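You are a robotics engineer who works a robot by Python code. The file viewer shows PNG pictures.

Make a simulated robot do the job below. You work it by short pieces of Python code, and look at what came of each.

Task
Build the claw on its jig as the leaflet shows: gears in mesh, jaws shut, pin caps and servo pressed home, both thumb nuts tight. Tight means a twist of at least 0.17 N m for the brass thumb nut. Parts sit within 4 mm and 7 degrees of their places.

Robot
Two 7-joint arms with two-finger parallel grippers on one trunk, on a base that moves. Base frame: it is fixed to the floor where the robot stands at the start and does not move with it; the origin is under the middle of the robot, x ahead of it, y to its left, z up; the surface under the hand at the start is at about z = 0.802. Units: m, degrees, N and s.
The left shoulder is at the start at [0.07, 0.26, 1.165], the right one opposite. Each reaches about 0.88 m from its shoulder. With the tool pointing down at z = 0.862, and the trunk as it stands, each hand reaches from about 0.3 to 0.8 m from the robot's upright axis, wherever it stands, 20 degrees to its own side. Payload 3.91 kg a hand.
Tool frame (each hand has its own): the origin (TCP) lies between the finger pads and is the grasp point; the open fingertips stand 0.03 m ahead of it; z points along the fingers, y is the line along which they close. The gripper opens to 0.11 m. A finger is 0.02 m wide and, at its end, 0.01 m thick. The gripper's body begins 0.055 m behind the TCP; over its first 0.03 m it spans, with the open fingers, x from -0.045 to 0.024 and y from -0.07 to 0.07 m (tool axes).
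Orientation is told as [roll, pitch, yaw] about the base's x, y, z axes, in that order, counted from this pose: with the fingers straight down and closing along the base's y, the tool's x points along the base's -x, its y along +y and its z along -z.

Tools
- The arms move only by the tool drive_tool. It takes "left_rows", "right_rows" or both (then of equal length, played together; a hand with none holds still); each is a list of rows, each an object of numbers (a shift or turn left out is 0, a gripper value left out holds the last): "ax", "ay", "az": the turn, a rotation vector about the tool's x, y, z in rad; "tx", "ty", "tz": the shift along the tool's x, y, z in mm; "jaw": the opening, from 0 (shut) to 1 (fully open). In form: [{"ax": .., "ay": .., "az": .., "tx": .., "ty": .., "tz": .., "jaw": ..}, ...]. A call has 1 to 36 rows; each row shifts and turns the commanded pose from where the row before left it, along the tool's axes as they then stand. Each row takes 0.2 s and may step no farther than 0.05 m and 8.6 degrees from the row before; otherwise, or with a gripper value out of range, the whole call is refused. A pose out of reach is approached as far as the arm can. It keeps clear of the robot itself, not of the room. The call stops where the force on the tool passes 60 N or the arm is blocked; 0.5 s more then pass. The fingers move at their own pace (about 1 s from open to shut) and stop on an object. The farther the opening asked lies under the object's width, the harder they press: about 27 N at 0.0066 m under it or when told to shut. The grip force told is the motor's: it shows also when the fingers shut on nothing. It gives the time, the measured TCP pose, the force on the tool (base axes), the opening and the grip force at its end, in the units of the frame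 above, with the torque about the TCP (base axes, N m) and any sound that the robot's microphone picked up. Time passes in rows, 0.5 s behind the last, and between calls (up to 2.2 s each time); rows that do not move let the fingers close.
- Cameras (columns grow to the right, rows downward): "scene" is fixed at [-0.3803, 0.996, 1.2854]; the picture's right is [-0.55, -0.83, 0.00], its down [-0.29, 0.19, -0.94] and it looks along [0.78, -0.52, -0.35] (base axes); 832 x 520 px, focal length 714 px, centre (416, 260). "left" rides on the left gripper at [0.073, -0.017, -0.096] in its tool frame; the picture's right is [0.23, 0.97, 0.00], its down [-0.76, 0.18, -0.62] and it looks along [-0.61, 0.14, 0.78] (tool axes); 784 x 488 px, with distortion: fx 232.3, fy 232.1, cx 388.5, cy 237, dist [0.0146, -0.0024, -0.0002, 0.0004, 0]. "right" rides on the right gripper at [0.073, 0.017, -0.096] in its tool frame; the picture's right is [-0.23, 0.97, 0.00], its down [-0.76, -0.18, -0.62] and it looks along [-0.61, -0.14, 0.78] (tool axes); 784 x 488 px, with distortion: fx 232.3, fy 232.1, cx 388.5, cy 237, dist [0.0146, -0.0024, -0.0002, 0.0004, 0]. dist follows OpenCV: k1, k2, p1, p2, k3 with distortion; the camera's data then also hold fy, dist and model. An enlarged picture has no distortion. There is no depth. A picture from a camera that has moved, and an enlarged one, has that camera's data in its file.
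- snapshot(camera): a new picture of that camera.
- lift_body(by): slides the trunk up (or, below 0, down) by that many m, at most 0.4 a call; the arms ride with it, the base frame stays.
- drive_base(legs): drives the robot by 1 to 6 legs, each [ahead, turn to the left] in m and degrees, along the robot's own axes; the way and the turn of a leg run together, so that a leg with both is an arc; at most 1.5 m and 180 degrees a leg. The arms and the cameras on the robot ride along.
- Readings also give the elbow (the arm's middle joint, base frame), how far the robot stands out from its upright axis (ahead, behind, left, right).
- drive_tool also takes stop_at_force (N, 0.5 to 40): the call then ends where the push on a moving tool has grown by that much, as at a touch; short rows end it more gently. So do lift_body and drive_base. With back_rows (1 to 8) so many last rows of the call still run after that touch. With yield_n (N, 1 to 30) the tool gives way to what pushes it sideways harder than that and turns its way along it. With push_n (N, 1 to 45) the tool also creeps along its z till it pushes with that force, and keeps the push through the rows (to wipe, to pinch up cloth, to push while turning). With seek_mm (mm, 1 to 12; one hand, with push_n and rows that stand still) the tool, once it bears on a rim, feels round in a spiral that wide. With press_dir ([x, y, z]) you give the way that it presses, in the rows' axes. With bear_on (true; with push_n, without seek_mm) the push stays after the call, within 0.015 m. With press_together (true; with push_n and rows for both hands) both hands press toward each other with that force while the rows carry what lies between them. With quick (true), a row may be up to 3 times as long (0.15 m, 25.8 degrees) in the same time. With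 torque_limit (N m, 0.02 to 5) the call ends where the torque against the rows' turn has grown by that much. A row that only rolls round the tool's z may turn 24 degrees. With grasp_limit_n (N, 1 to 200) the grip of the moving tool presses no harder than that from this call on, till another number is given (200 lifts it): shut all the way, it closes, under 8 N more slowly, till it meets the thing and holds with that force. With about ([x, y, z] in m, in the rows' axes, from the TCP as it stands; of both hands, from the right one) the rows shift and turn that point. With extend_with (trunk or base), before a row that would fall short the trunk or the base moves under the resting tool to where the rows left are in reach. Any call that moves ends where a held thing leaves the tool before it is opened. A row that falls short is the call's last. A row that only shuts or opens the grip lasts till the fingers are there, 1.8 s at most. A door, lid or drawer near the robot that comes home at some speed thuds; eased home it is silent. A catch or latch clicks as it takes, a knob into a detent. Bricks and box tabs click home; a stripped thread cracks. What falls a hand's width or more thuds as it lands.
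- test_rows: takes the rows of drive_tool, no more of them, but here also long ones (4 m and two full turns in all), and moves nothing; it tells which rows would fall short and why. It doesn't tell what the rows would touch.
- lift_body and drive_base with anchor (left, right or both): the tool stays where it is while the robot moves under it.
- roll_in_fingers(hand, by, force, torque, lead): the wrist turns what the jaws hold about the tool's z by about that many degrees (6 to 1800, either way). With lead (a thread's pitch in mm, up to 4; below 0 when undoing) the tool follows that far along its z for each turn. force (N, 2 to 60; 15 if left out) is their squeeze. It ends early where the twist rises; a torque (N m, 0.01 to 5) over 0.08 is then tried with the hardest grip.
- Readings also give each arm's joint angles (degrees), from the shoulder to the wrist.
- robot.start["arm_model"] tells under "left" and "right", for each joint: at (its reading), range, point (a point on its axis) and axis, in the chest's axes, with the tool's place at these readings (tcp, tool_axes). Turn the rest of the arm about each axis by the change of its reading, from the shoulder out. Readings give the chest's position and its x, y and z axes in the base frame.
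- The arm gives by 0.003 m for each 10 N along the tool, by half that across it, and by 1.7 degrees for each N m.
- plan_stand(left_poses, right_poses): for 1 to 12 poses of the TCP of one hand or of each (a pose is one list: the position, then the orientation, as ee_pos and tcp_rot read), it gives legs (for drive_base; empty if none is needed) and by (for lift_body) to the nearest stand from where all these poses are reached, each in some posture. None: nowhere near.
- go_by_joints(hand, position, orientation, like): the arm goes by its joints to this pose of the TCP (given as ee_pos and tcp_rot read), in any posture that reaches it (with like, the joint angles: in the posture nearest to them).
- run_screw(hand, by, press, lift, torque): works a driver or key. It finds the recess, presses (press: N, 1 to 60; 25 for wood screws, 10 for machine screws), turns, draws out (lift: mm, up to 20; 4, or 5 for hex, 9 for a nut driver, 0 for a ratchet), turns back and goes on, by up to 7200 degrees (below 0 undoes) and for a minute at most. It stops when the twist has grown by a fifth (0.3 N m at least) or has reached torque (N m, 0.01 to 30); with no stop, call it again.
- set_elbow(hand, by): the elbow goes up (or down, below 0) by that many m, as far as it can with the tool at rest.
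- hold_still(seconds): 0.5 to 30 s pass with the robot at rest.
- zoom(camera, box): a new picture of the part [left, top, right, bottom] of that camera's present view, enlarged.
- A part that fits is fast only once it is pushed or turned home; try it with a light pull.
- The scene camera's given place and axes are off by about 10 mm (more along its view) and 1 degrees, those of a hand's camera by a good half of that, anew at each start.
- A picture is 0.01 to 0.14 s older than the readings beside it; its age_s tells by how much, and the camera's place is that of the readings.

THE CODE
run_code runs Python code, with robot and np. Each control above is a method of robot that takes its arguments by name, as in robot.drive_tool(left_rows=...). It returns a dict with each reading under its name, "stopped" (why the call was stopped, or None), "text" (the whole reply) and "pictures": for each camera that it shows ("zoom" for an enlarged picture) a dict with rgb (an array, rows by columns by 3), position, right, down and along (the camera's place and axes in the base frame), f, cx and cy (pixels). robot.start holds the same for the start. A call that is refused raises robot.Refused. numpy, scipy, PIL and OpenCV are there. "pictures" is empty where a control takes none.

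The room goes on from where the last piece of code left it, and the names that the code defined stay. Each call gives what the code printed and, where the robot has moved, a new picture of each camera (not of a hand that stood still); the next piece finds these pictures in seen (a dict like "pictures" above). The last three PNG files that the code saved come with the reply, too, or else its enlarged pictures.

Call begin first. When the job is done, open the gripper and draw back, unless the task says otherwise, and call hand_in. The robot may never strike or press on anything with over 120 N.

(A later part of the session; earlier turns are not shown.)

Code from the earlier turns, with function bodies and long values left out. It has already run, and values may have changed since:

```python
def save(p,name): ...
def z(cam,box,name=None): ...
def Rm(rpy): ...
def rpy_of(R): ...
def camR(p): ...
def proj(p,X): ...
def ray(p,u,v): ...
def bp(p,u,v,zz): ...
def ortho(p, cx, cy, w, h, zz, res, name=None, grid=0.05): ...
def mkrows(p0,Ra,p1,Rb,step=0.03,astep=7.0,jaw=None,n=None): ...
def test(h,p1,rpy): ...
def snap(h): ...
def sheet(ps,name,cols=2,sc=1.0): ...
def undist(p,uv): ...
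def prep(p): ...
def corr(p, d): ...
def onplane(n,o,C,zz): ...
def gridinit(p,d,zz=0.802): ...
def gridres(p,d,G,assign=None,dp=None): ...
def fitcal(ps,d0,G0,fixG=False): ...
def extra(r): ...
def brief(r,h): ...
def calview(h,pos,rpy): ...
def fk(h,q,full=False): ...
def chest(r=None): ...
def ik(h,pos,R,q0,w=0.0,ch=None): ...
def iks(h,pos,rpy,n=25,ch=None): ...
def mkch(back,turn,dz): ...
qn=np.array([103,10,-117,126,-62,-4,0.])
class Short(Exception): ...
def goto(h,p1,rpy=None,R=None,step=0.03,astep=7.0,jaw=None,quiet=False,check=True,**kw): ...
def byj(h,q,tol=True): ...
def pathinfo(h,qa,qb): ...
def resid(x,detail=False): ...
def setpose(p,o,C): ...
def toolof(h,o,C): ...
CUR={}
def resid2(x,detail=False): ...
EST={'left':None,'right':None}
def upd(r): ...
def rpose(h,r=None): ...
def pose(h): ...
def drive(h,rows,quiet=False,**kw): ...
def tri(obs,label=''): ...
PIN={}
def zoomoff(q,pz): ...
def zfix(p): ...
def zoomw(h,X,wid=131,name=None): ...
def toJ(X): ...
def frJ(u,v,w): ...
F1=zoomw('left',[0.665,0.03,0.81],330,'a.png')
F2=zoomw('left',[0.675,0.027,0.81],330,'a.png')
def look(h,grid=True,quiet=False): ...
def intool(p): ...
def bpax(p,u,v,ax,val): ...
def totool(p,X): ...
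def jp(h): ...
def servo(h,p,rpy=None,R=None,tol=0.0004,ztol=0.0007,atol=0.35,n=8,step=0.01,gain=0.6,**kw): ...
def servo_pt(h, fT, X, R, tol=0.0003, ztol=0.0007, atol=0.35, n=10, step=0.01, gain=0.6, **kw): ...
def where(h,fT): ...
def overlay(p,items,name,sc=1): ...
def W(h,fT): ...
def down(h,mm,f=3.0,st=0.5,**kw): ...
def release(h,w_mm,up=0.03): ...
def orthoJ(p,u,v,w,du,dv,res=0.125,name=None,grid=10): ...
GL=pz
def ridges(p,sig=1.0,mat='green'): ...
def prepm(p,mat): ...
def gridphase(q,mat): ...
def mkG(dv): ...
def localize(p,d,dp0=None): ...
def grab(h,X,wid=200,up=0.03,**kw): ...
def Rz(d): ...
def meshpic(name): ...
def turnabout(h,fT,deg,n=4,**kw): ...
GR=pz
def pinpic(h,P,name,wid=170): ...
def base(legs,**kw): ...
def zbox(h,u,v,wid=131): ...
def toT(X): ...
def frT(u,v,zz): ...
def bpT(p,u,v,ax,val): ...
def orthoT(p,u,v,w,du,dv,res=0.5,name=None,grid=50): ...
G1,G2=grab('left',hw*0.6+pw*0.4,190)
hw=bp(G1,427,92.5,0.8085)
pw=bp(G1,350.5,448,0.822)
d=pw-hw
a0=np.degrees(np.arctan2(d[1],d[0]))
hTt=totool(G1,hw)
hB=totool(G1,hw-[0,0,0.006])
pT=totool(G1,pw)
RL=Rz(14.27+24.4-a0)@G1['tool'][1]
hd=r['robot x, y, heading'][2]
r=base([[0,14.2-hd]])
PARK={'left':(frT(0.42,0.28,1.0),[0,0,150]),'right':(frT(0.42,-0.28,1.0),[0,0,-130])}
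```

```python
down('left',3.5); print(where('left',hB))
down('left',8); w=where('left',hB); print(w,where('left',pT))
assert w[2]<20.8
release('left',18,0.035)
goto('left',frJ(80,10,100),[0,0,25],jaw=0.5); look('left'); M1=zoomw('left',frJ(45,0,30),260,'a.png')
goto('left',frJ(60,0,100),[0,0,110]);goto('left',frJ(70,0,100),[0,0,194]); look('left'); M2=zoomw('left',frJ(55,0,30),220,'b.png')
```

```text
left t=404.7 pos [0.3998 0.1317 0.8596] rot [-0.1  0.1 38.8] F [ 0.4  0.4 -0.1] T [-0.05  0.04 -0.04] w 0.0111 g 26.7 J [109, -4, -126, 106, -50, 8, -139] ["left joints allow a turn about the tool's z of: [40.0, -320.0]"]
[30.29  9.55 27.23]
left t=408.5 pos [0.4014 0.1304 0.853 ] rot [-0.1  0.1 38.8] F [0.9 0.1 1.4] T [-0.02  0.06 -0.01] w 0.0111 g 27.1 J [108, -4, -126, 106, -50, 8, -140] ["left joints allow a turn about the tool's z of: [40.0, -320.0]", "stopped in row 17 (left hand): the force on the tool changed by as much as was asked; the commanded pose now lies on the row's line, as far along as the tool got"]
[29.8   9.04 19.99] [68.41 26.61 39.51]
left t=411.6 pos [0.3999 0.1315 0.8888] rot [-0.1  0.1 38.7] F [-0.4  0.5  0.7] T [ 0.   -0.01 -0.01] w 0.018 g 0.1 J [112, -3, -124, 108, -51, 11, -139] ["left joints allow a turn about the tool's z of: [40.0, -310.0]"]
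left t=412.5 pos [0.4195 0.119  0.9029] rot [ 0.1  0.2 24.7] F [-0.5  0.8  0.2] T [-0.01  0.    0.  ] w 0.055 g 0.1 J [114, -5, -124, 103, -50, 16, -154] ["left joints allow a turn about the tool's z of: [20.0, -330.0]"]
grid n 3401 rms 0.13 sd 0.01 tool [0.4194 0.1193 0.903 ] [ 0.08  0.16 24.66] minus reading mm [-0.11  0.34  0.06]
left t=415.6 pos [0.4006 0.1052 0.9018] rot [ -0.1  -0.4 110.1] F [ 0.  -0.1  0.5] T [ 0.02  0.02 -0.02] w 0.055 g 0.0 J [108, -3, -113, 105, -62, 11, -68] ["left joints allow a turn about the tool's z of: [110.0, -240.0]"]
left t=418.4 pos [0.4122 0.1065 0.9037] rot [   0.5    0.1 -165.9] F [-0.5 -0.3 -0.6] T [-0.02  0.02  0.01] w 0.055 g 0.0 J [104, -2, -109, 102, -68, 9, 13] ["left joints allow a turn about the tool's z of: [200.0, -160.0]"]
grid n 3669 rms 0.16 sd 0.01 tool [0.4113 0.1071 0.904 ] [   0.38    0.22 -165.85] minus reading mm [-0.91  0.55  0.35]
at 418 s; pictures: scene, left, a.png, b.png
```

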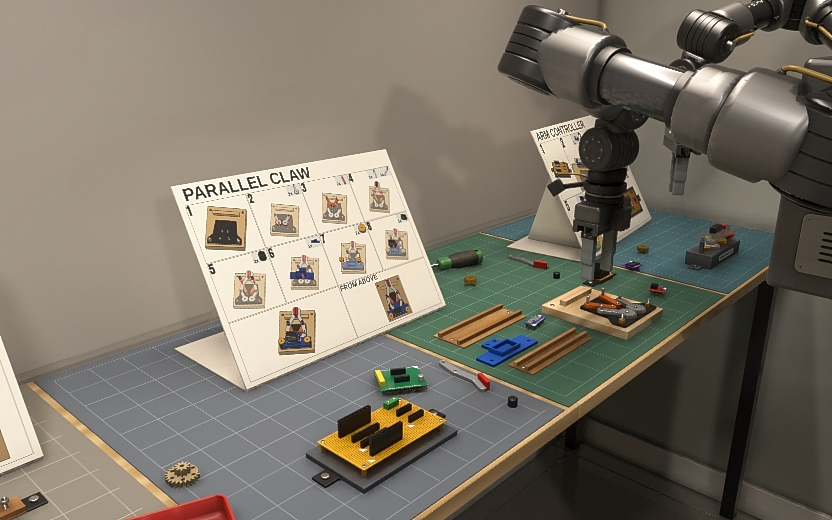

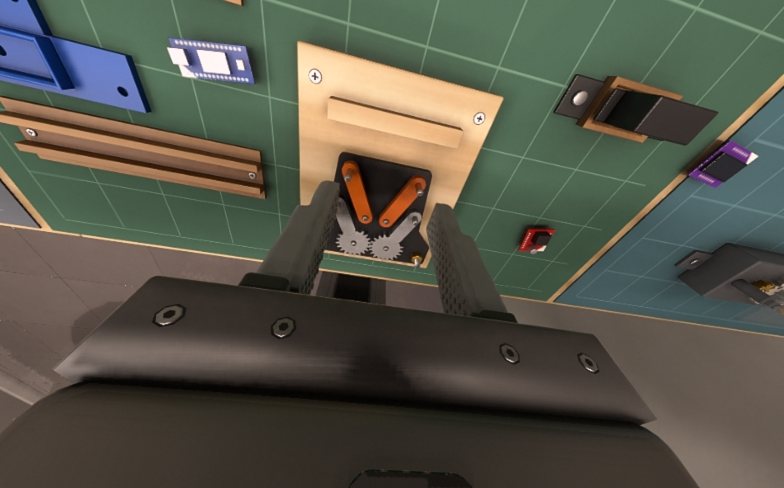

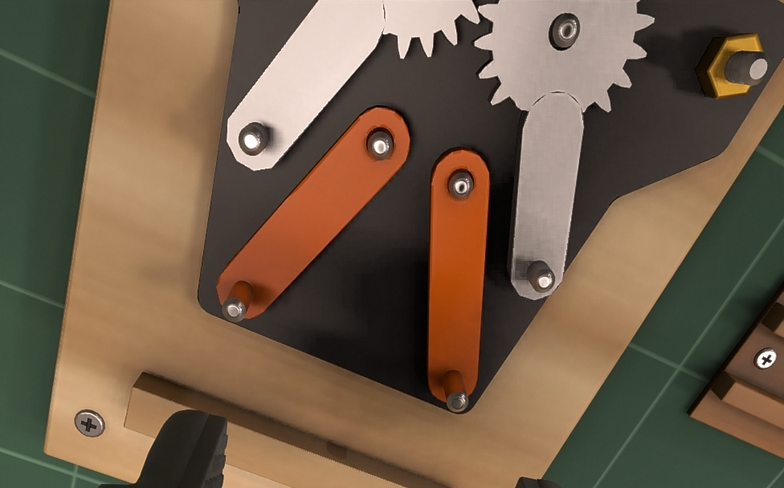

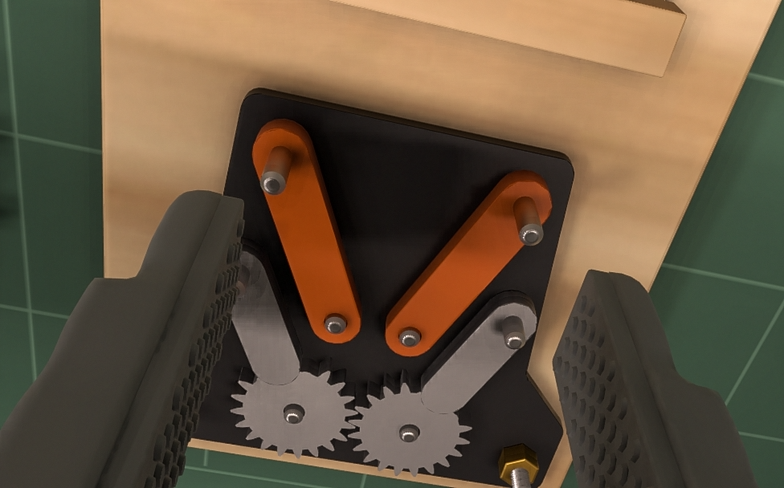

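```python
UP={}
UP['kR']=tri([(M1,233,310),(M2,532,236.5)]); UP['kL']=tri([(M1,457.5,403),(M2,272.5,184)]); UP['aR']=tri([(M1,251,140.5),(M2,515,342)])
UP['aL']=tri([(M1,544,281),(GL,433,370),(GR,597,230)])
for k in UP: print(k,np.round(toJ(UP[k]),2))
print(np.linalg.norm((UP['kR']-UP['aR'])[:2]),np.linalg.norm((UP['kL']-UP['aL'])[:2]))
print('rail',toJ(tri([(M1,131,388),(M2,662,76)])))
goto('left',frT(0.44,0.20,0.93),[0,0,194],jaw=0.2); goto('left',frT(0.43,0.346,0.885),[0,0,194]); look('left'); FB=zoomw('left',frT(0.465,0.342,0.8085),220,'a.png')
```

```text
[0.416  0.0814 0.8424] err px [0.3 0.3]
 [0.4032 0.1325 0.8424] err px [0.2 0.2]
 [0.3887 0.0684 0.8362] err px [0.2 0.2]
 [0.3729 0.1314 0.8358] err px [0.4 1.  0.9]
kR [ 67.96 -26.52  39.88]
kL [68.12 26.23 39.87]
aR [ 38.27 -32.34  33.74]
aL [38.55 32.59 33.28]
0.03025193596900862 0.0302458570853337
 [0.452  0.0715 0.8289] err px [0.9 1.1]
rail [100.3875 -44.9604  26.4329]
left t=420.5 pos [0.3781 0.3034 0.9286] rot [  -0.1   -0.2 -166.1] F [0.1 0.6 1.2] T [0.03 0.02 0.02] w 0.0219 g 0.0 J [110, 27, -115, 118, -68, 9, -3] ["left joints allow a turn about the tool's z of: [170.0, -170.0]"]
left t=422.3 pos [0.3315 0.4383 0.8856] rot [  -0.2   -0.3 -166.1] F [-0.1 -0.1 -0.5] T [0.   0.01 0.  ] w 0.0219 g 0.2 J [108, 47, -122, 118, -68, 3, -24] ["left joints allow a turn about the tool's z of: [150.0, -190.0]"]
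grid n 1985 rms 0.15 sd 0.02 tool [0.3315 0.439  0.8865] [  -0.04   -0.23 -165.97] minus reading mm [-0.02  0.67  0.88]
at 422 s; pictures: scene, left, a.png
```

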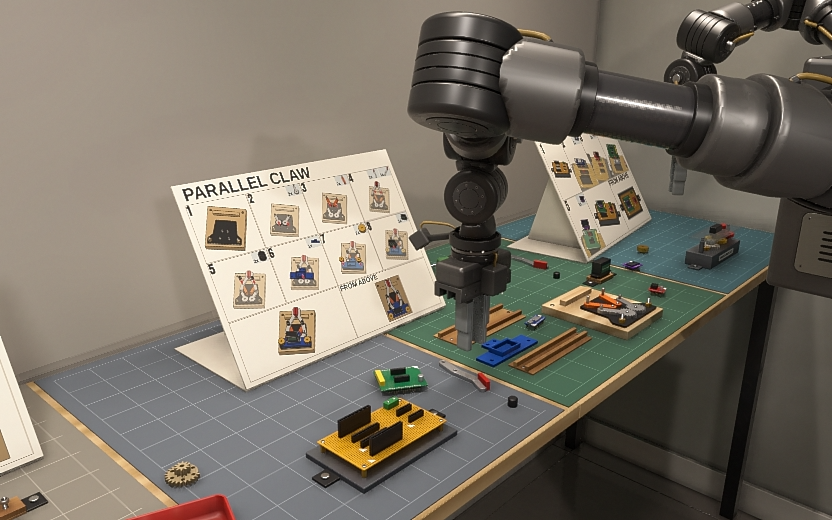

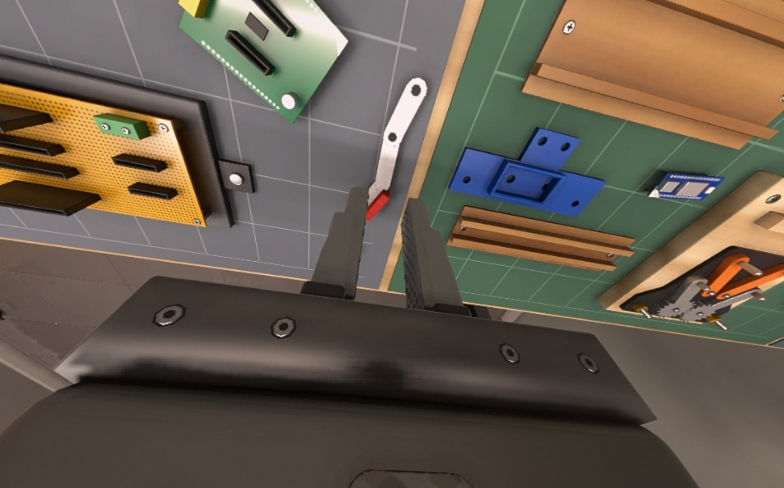

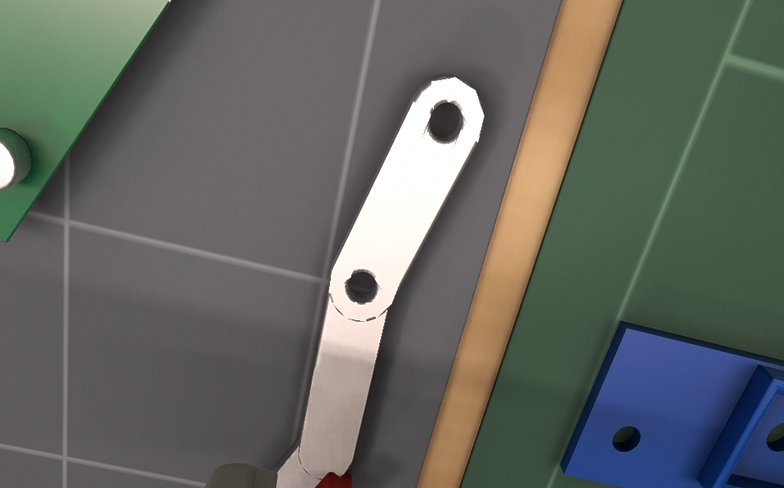

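```python
h1=bp(FB,446,121.5,0.8085); h2=bp(FB,361.5,286.5,0.8085); d=h2-h1; a=np.degrees(np.arctan2(d[1],d[0])); print(np.linalg.norm(d),a)
ym=a+15.1; g=h2[:2]+0.0155*np.array([np.cos(np.radians(ym)),np.sin(np.radians(ym))]); print(ym)
servo('left',[*g,0.855],[0,0,ym],tol=0.001,jaw=0.2)
servo('left',[*g,0.8338],[0,0,ym],step=0.004,tol=0.0007)
G1,G2=grab('left',(h1+h2)/2,170)
```

```text
0.030588175089203883 178.67991183504017
193.77991183504017
servo 8 err mm [ 0.13 -0.5   0.21] deg [ 0.27  0.06 -0.29] F [-0.5, -0.1, 0.2] w 0.0219
servo 8 err mm [-0.07 -0.33 -0.25] deg [0.25 0.08 0.17] F [0.6, 0.1, -0.6] w 0.0219
left t=433.5 pos [0.3429 0.4439 0.8329] rot [  -0.3    0.  -166.6] F [-0.3 -0.8 -0.1] T [ 0.   -0.03  0.  ] w 0.0109 g 26.9 J [102, 45, -124, 112, -64, -1, -28] ["left joints allow a turn about the tool's z of: [140.0, -200.0]"]
grid n 1221 rms 0.16 sd 0.02 tool [0.3425 0.4433 0.8334] [  -0.33   -0.01 -166.54] minus reading mm [-0.43 -0.59  0.52]
left t=435.3 pos [0.3417 0.4443 0.8647] rot [  -0.4    0.1 -166.5] F [-0.1  0.2 -0.4] T [ 0.03 -0.02  0.02] w 0.0109 g 27.2 J [106, 46, -123, 114, -66, 2, -26] ["left joints allow a turn about the tool's z of: [150.0, -200.0]"]
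grid n 1497 rms 0.14 sd 0.02 tool [0.3424 0.4438 0.8641] [  -0.34    0.02 -166.52] minus reading mm [ 0.69 -0.53 -0.64]
at 435 s; pictures: scene, left, a.png, b.png
```

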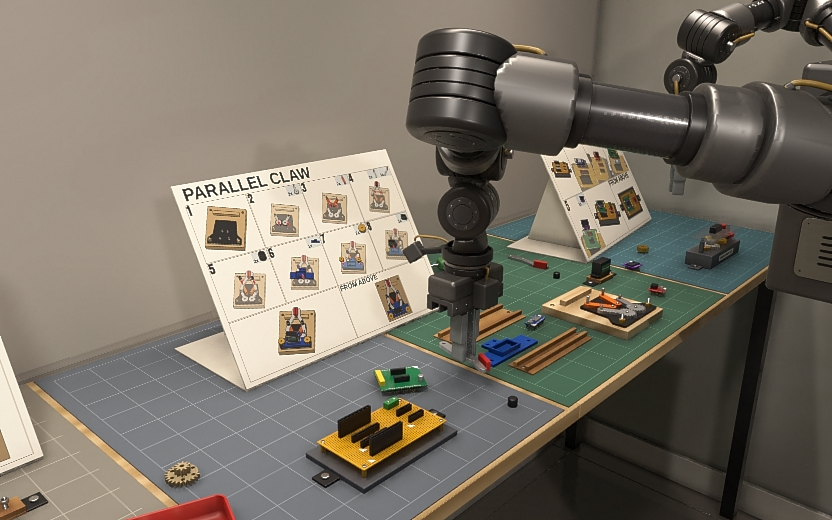

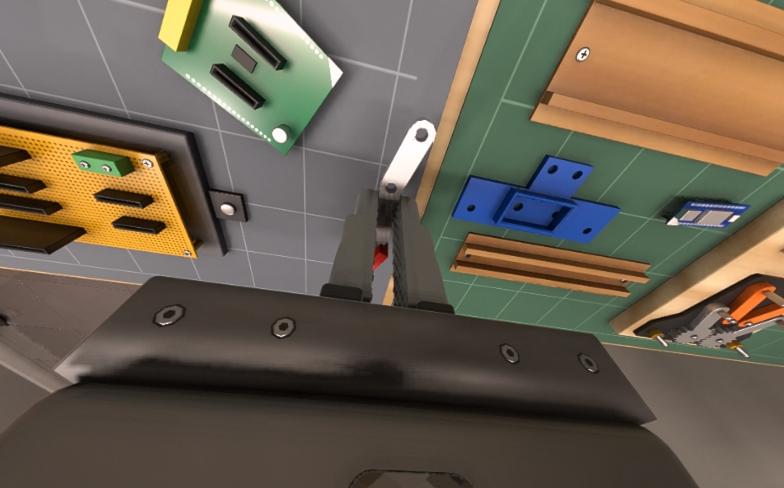

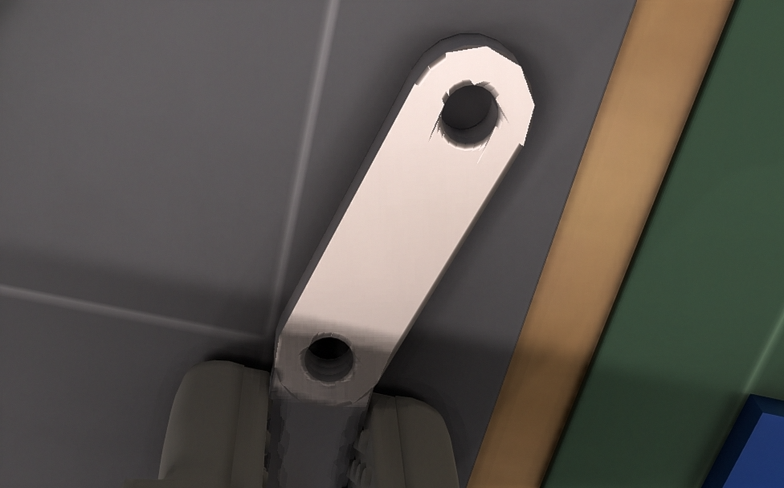

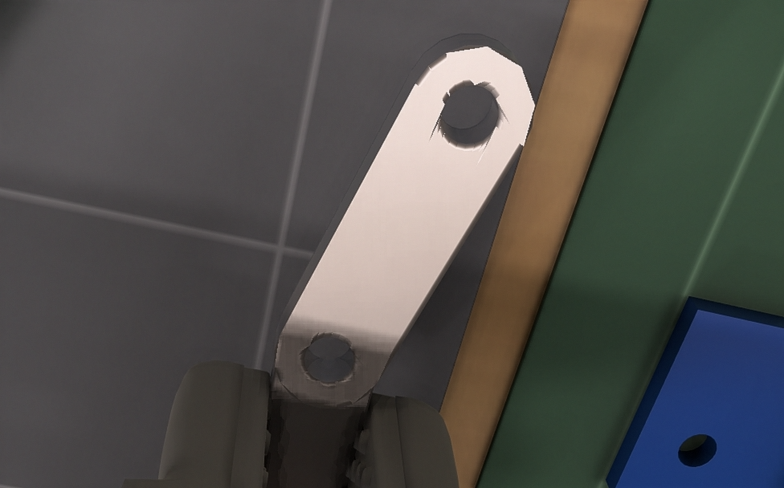

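```python
def setfinger(G1,uv1,uv2,A,K):
    global f1T,f2T,f1B,f2B,RF
    h1=bp(G1,*uv1,0.8085); h2=bp(G1,*uv2,0.8085); d=h2-h1; a0=np.degrees(np.arctan2(d[1],d[0])); print(np.linalg.norm(d),a0)
    f1T=totool(G1,h1); f2T=totool(G1,h2); f1B=totool(G1,h1-[0,0,.006]); f2B=totool(G1,h2-[0,0,.006])
    e=K-A; a1=np.degrees(np.arctan2(e[1],e[0])); RF=Rz(a1-a0)@G1['tool'][1]; print(rpy_of(RF),f1T*1e3,f2T*1e3)
def fpic(h,A,K,name,wid=200):
    pz=zoomw(h,(A+K)/2,wid); overlay(pz,[(W(h,f1T),2.7,(255,0,0)),(W(h,f2T),2.7,(255,0,0)),(A,1.5,(0,255,0)),(K,1.5,(0,255,0))],name); return pz
setfinger(G1,(469,115.5),(328.5,359),UP['aR'],UP['kR'])
goto('left',frT(0.44,0.33,0.92),[0,0,180]); goto('left',frT(0.44,0.15,0.93),[0,0,100]); goto('left',frJ(82,-20,100),R=RF); look('left')
K=toJ(UP['kR'])
servo_pt('left',f2B,frJ(K[0]+0.1,K[1],50),RF,tol=0.0008)
servo_pt('left',f2B,frJ(K[0]+0.1,K[1],41.3),RF,step=0.003)
print(where('left',f1B),where('left',f2B)); fpic('left',UP['aR'],UP['kR'],'a.png');
```

```text
0.030488961744580902 178.41246513225545
[-0.3297 -0.0128 40.415 ] [44.7682  7.6635 24.8646] [15.3252 -0.254  24.9167]
left t=436.1 pos [0.3458 0.4277 0.9182] rot [   0.2   -0.2 -179.6] F [-0.5  0.2 -0.1] T [-0.04 -0.01 -0.01] w 0.0109 g 27.3 J [113, 45, -122, 117, -70, 8, -35] ["left joints allow a turn about the tool's z of: [140.0, -200.0]"]
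left t=439.0 pos [0.3877 0.254  0.9312] rot [  0.   -0.2 100. ] F [-0.4  0.2 -0.8] T [-0.02 -0.01 -0.01] w 0.0109 g 27.0 J [112, 19, -116, 116, -65, 11, -90] ["left joints allow a turn about the tool's z of: [80.0, -260.0]"]
left t=441.3 pos [0.4294 0.0892 0.9022] rot [-0.7 -0.3 40.2] F [0.6 0.2 0.5] T [ 0.03 -0.02  0.01] w 0.0109 g 27.1 J [110, -7, -117, 98, -58, 15, -140] ["left joints allow a turn about the tool's z of: [40.0, -320.0]"]
grid n 3378 rms 0.14 sd 0.01 tool [0.4296 0.0898 0.9026] [-0.63 -0.14 40.29] minus reading mm [0.16 0.63 0.39]
servo_pt 7 err mm(J) [-0.52 -0.18  0.16] deg [-0.05 -0.16 -0.23] F [1.3, -0.8, -0.7]
servo_pt 5 err mm(J) [-0.24 -0.02  0.23] deg [-0.03 -0.12  0.2 ] F [0.7, 0.2, 0.6]
[ 37.93 -32.51  41.48] [ 67.83 -26.54  41.53]
at 448 s; pictures: scene, left, a.png
```

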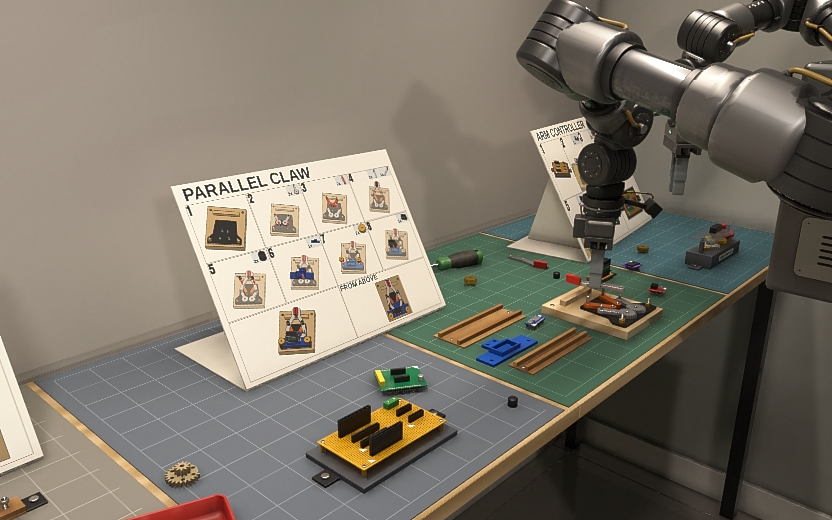

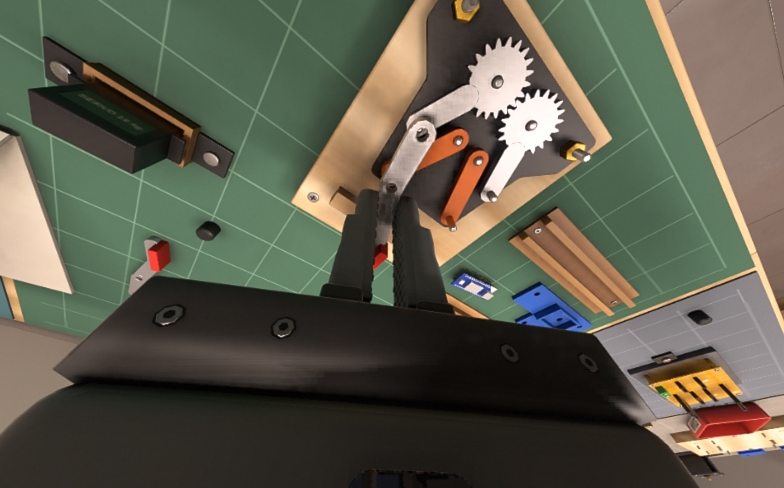

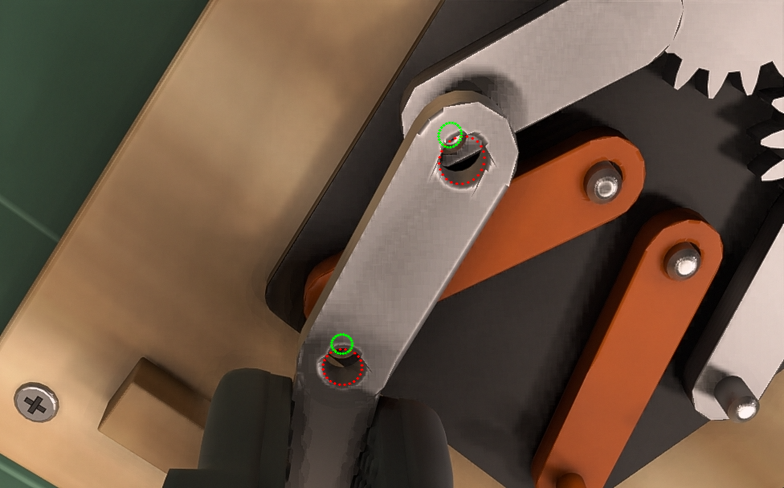

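```python
down('left',3.5,f=2.5); print(where('left',f1B),where('left',f2B))
down('left',3.3,f=2.5); print(where('left',f1B),where('left',f2B)); fpic('left',UP['aR'],UP['kR'],'a.png',170);
```

```text
left t=450.0 pos [0.4268 0.0905 0.8705] rot [-0.5 -0.1 40.7] F [ 0.1  0.5 -0.1] T [0.01 0.05 0.  ] w 0.0109 g 27.3 J [106, -7, -119, 97, -57, 12, -140] ["left joints allow a turn about the tool's z of: [40.0, -320.0]"]
[ 37.74 -32.31  37.74] [ 67.63 -26.28  37.77]
left t=451.8 pos [0.4263 0.0914 0.8672] rot [-0.4 -0.1 40.7] F [ 0.  -0.1 -0.7] T [ 0.03 -0.02 -0.01] w 0.0109 g 26.9 J [106, -8, -119, 97, -57, 12, -140] ["left joints allow a turn about the tool's z of: [40.0, -320.0]"]
[ 38.07 -33.04  34.01] [ 67.96 -27.03  34.04]
at 452 s; pictures: scene, left, a.png
```

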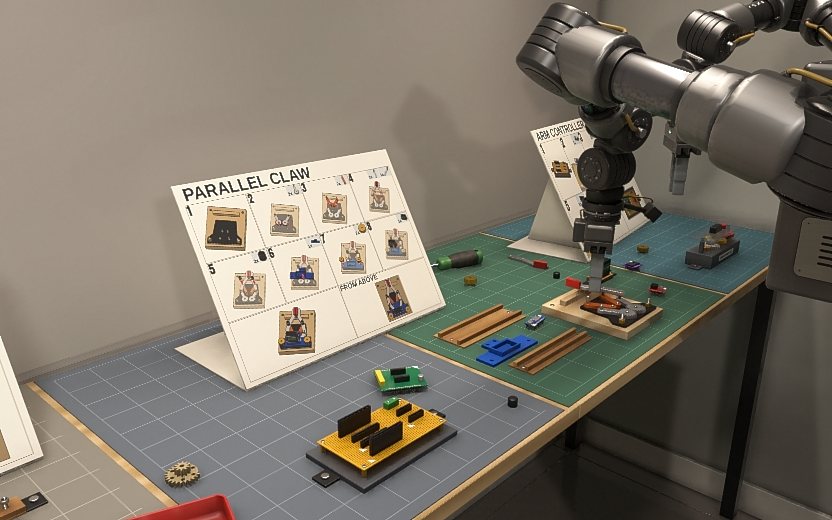

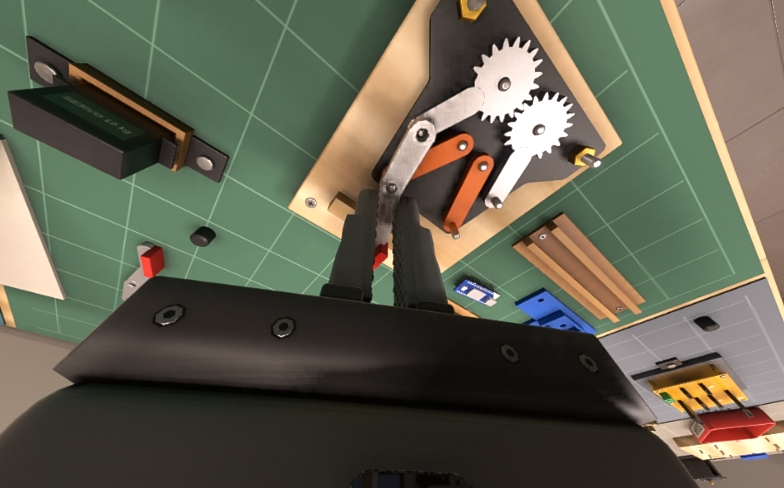

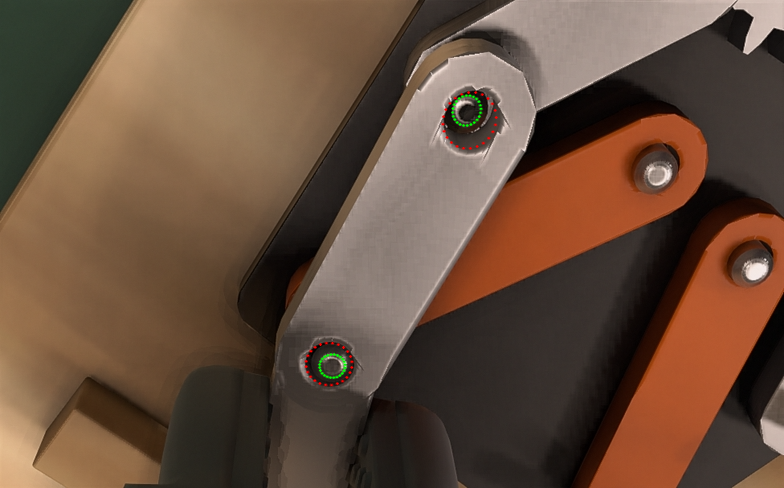

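```python
A=toJ(UP['aR'])
servo_pt('left',f1B,frJ(A[0]-0.2,A[1],34.4),EST['left'][1],tol=0.0004,n=4,step=0.003)
down('left',3.0,f=2.5); print(where('left',f1B),where('left',f2B))
down('left',7,f=3); print(where('left',f1B),where('left',f2B)); fpic('left',UP['aR'],UP['kR'],'a.png',170); z('scene',[540,255,680,342],'c.png');
```

```text
servo_pt 3 err mm(J) [-0.3   0.17  0.22] deg [-0.02 -0.11  0.06] F [-0.3, -0.9, 0.6]
left t=454.8 pos [0.4259 0.0904 0.8649] rot [-0.4 -0.1 40.7] F [0.5 0.1 0.8] T [-0.04  0.   -0.01] w 0.0109 g 26.5 J [106, -8, -119, 97, -57, 12, -140] ["left joints allow a turn about the tool's z of: [40.0, -320.0]"]
[ 37.79 -32.73  32.44] [ 67.67 -26.71  32.45]
left t=458.0 pos [0.4267 0.0922 0.8589] rot [-0.4 -0.1 40.7] F [-0.5 -0.1  0.2] T [ 0.01  0.01 -0.03] w 0.0109 g 26.8 J [105, -8, -120, 97, -57, 11, -141] ["left joints allow a turn about the tool's z of: [40.0, -320.0]", "stopped in row 14 (left hand): the force on the tool changed by as much as was asked; the commanded pose now lies on the row's line, as far along as the tool got"]
[ 37.94 -32.24  26.04] [ 67.83 -26.22  26.08]
at 458 s; pictures: scene, left, a.png, c.png
```

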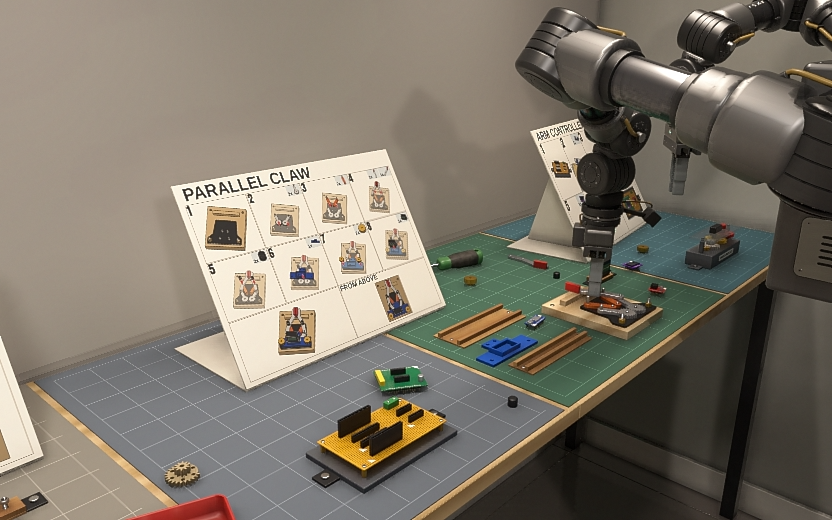

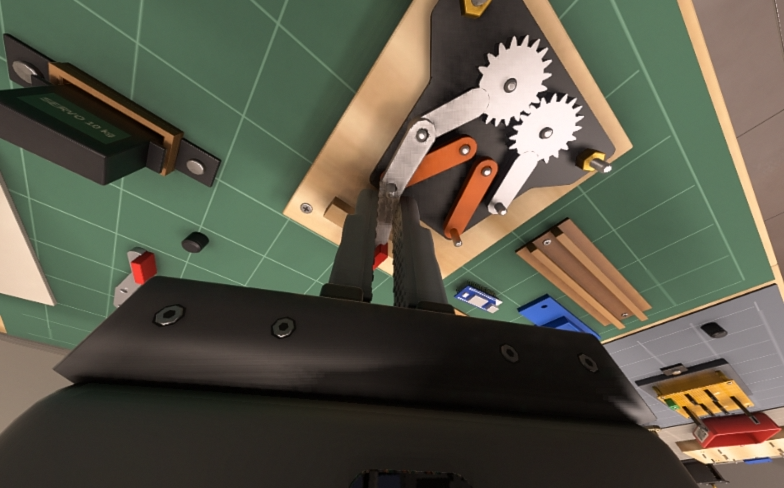

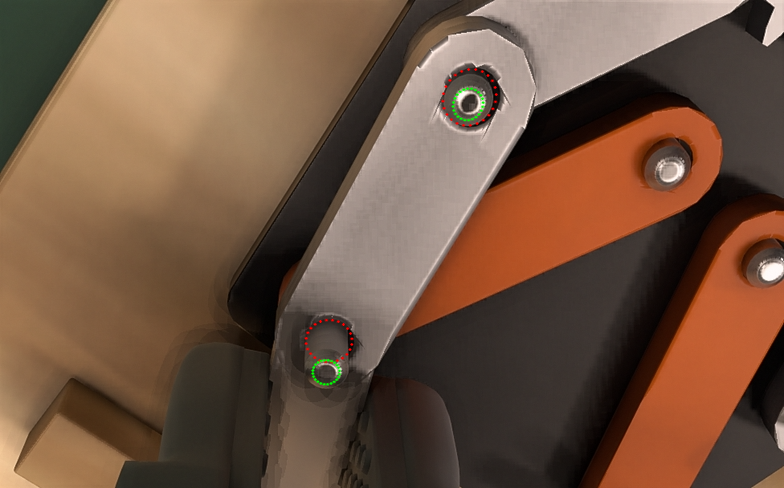

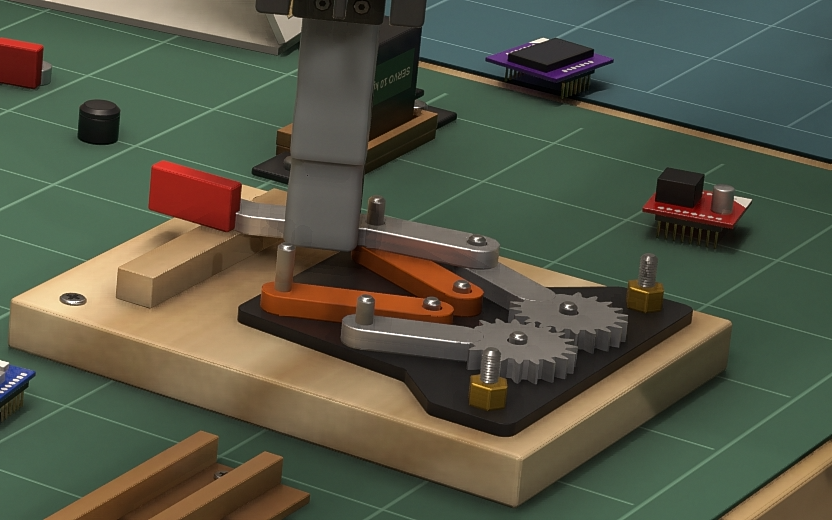

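```python
release('left',18,0.04)
goto('left',frJ(100,0,105),[0,0,25],jaw=0.5); look('left'); M1=zoomw('left',frJ(70,0,30),330,'a.png')
orthoJ(M1,85,0,32,100,90,0.125,'b.png')
goto('left',frT(0.44,0.12,0.96),[0,0,80]); goto('left',*PARK['left'])
print('leaflet2 edge',toT(bp(F1,657,324,0.804)),toT(bp(F1,720,5,0.804)),toT(bp(F2,630,440,0.804)),toT(bp(F2,557,3,0.804)))
```

```text
left t=461.2 pos [0.4264 0.0931 0.8977] rot [-0.4 -0.1 40.7] F [ 1.  -0.1 -0.6] T [0.02 0.02 0.02] w 0.0181 g 0.0 J [109, -6, -117, 99, -58, 14, -140] ["left joints allow a turn about the tool's z of: [40.0, -320.0]"]
left t=462.2 pos [0.4393 0.1152 0.9081] rot [ 0.1  0.1 24.8] F [ 0.7  0.2 -0.1] T [ 0.02  0.02 -0.02] w 0.055 g 0.1 J [112, -5, -120, 98, -56, 18, -159] ["left joints allow a turn about the tool's z of: [20.0, -340.0]"]
grid n 3620 rms 0.14 sd 0.01 tool [0.4405 0.1149 0.9087] [-0.03  0.09 24.66] minus reading mm [ 1.17 -0.31  0.63]
left t=464.2 pos [0.3957 0.2227 0.959 ] rot [ 0.2  0.  80.4] F [ 0.3  0.6 -0.2] T [-0.03 -0.01  0.03] w 0.055 g 0.1 J [116, 14, -115, 114, -64, 16, -107] ["left joints allow a turn about the tool's z of: [70.0, -280.0]"]
left t=466.8 pos [0.3392 0.3755 1.0002] rot [  0.2   0.  149.9] F [-0.5 -0.1 -0.2] T [ 0.01  0.   -0.01] w 0.055 g 0.0 J [123, 40, -116, 124, -73, 18, -54] ["left joints allow a turn about the tool's z of: [120.0, -220.0]"]
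leaflet2 edge [ 0.5673 -0.2217  0.804 ] [ 0.6433 -0.2114  0.804 ] [ 0.5665 -0.2213  0.804 ] [ 0.7204 -0.2025  0.804 ]
at 467 s; pictures: scene, left, a.png, b.png
```

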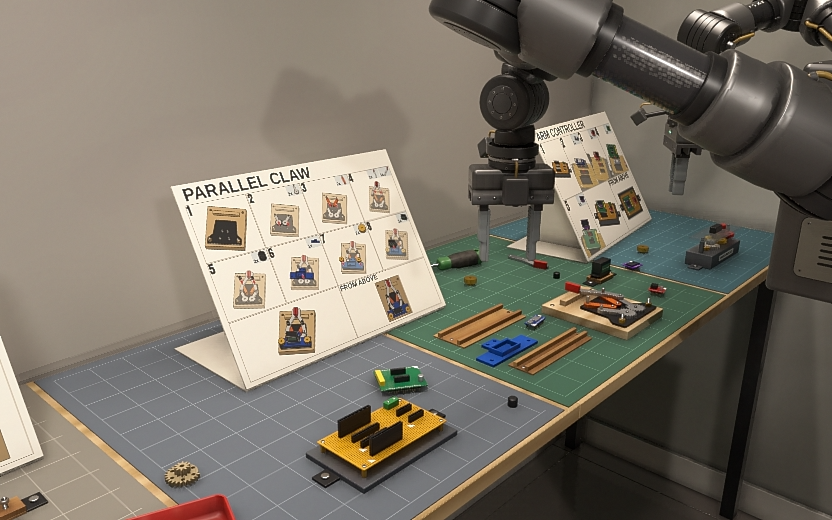

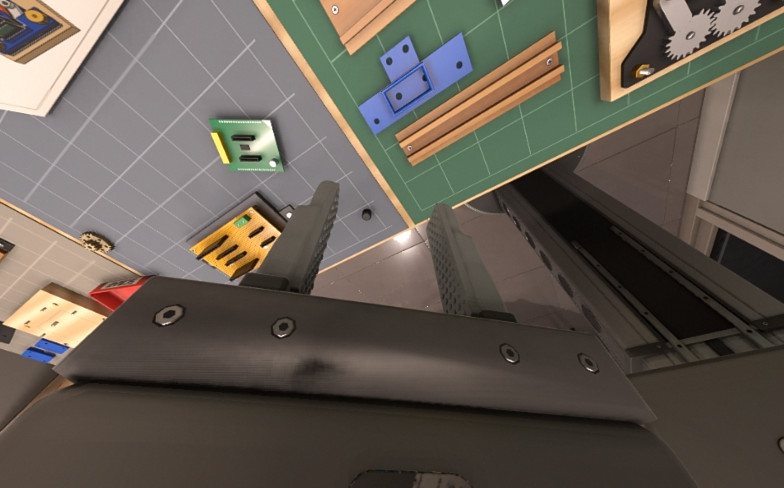

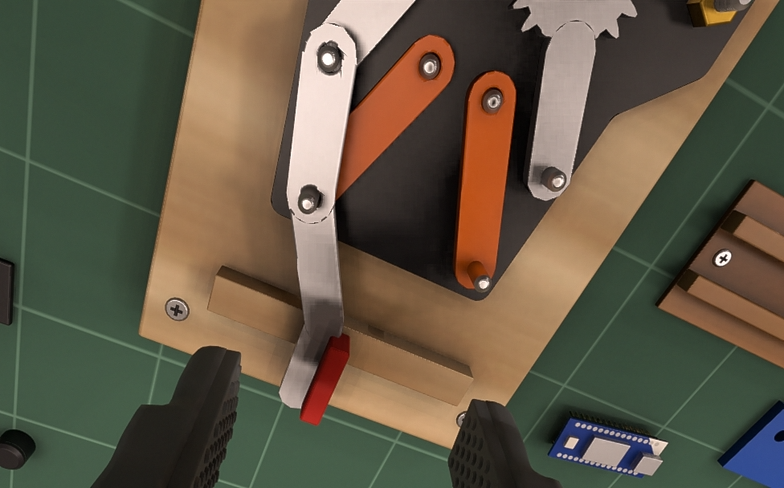

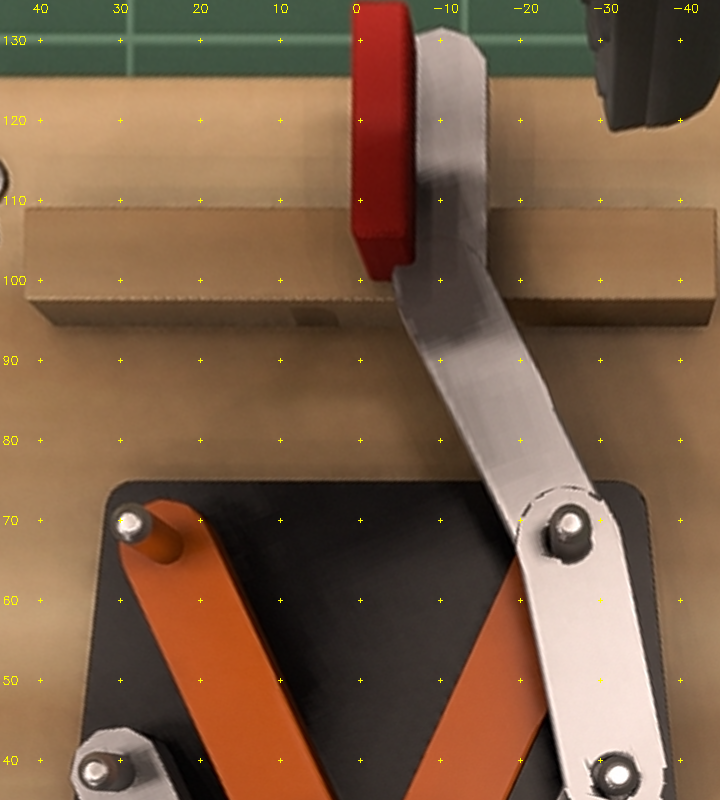

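```python
print('kL',toJ(bp(M1,483.5,284,0.8025+0.03987)),'aL',toJ(bp(M1,558,182,0.8025+0.0337)))
t=intool(CUR['left'])
for uv in ((150,277),(598,334),(54,369),(657,419)): print(uv,bpax(t,*uv,0,0.024)*1e3)
goto('right',frT(0.46,-0.15,0.97),[0,0,-170],jaw=0.2); goto('right',frT(0.58,-0.07,0.93),[0,0,180]); q=look('right'); E1=q
goto('right',frT(0.63,-0.085,0.91),[0,12,180]); q=look('right'); E2=q
sheet([E1,E2],'a.png',1)
```

```text
kL [67.9095 26.3924 39.87  ] aL [38.617  32.7191 33.7   ]
(150, 277) [ 24.     -54.2505 -57.2772]
(598, 334) [ 24.      54.9802 -56.5003]
(54, 369) [ 24.     -53.892  -75.1584]
(657, 419) [ 24.      53.5727 -75.2565]
right t=468.6 pos [ 0.4835 -0.034   0.9691] rot [   0.3   -0.2 -170.4] F [-0.4 -0.9  0.8] T [-0.02  0.03 -0.01] w 0.022 g 0.0 J [117, 21, -116, 114, -66, 17, 6] ["right joints allow a turn about the tool's z of: [170.0, -180.0]"]
right t=470.8 pos [0.579  0.0759 0.93  ] rot [  -0.1    0.1 -179.4] F [-0.6 -0.5  0.9] T [-0.01  0.    0.04] w 0.022 g 0.0 J [108, 2, -120, 74, -66, 25, -4] ["right joints allow a turn about the tool's z of: [180.0, -180.0]"]
grid n 4753 rms 0.09 sd 0.01 tool [0.5797 0.0753 0.9309] [  -0.12    0.25 -179.52] minus reading mm [ 0.68 -0.6   0.85]
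right t=471.8 pos [0.63   0.0725 0.9079] rot [ -0.4  11.8 180. ] F [ 0.7 -0.5  0. ] T [ 0.    0.01 -0.01] w 0.022 g 0.1 J [106, 2, -125, 71, -61, 14, -4] ["right joints allow a turn about the tool's z of: [190.0, -180.0]"]
grid n 4290 rms 0.10 sd 0.01 tool [0.6303 0.0719 0.9094] [ -0.29  11.8  179.89] minus reading mm [ 0.32 -0.59  1.47]
at 472 s; pictures: scene, right, a.png
```

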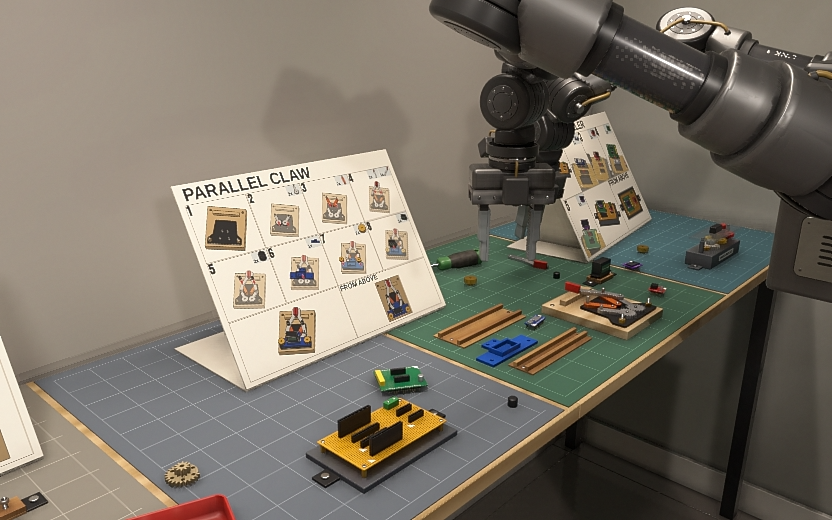

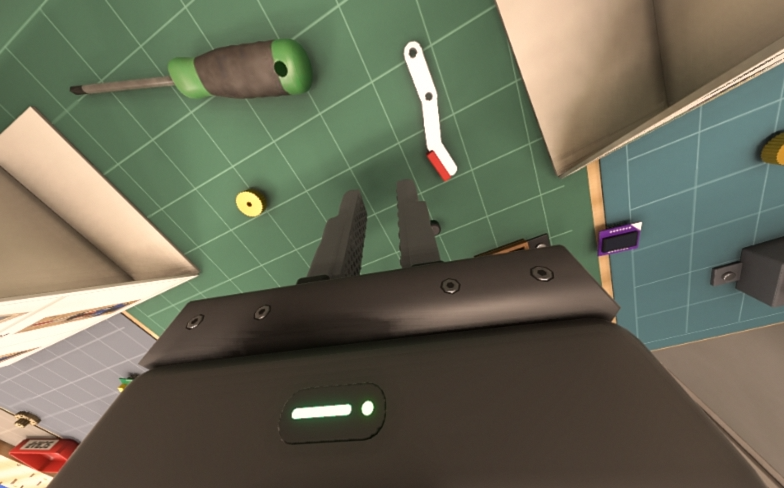

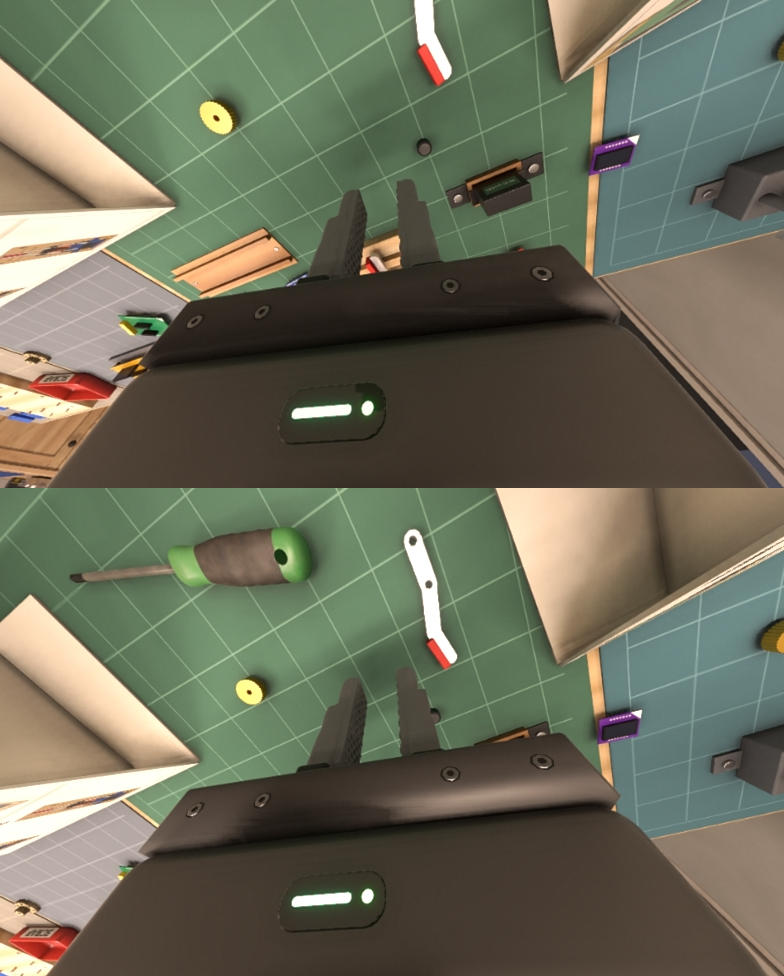

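```python
FA=zoomw('right',[0.70,0.03,0.8085],220,'c.png')
goto('right',[0.672,0.06,0.87],[0,0,180]); look('right')
goto('right',[0.6737,0.0272,0.858],[0,0,180],stop_at_force=4); look('right')
servo('right',[0.6737,0.0272,0.8338],[0,0,180],step=0.004,tol=0.0007)
G1,G2=grab('right',[0.704,0.031,0.8085],180,up=0.025)
```

```text
right t=472.9 pos [0.671  0.061  0.8693] rot [   0.3   -0.1 -179.8] F [0.6 0.4 0. ] T [ 0.02 -0.04  0.01] w 0.022 g 0.1 J [95, -9, -138, 34, -62, 42, -24] ["right joints allow a turn about the tool's z of: [210.0, -160.0]"]
grid n 3352 rms 0.14 sd 0.01 tool [0.6725 0.0611 0.8705] [   0.25    0.11 -179.93] minus reading mm [1.51 0.08 1.22]
right t=474.8 pos [0.674  0.0269 0.8573] rot [ -0.1  -0.4 180. ] F [-0.4 -0.9 -0.5] T [ 0.   -0.01 -0.03] w 0.022 g 0.1 J [96, -2, -132, 43, -63, 34, -24] ["right joints allow a turn about the tool's z of: [220.0, -160.0]"]
grid n 2892 rms 0.14 sd 0.01 tool [0.674  0.0274 0.8578] [ -0.    -0.18 179.99] minus reading mm [0.04 0.54 0.51]
servo 4 err mm [-0.19 -0.57  0.08] deg [-0.05  0.23 -0.01] F [0.2, -0.7, 0.5] w 0.022
right t=479.8 pos [0.6733 0.0282 0.832 ] rot [  -0.1    0.1 -180.1] F [0.5 0.7 0.6] T [ 0.02 -0.02  0.03] w 0.0108 g 27.2 J [93, -2, -133, 41, -61, 33, -24] ["right joints allow a turn about the tool's z of: [220.0, -160.0]"]
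grid n 2644 rms 0.09 sd 0.01 tool [0.6738 0.0273 0.8333] [   0.02    0.06 -179.93] minus reading mm [ 0.46 -0.92  1.35]
right t=481.5 pos [0.6732 0.0261 0.8589] rot [  0.    0.  179.9] F [ 0.5  0.9 -0.2] T [-0.01  0.02  0.  ] w 0.0108 g 26.7 J [96, -1, -131, 44, -63, 33, -24] ["right joints allow a turn about the tool's z of: [220.0, -160.0]"]
grid n 2972 rms 0.13 sd 0.01 tool [0.6731 0.0262 0.8592] [   0.05    0.05 -180.  ] minus reading mm [-0.11  0.06  0.32]
at 482 s; pictures: scene, right, c.png, a.png, b.png
```

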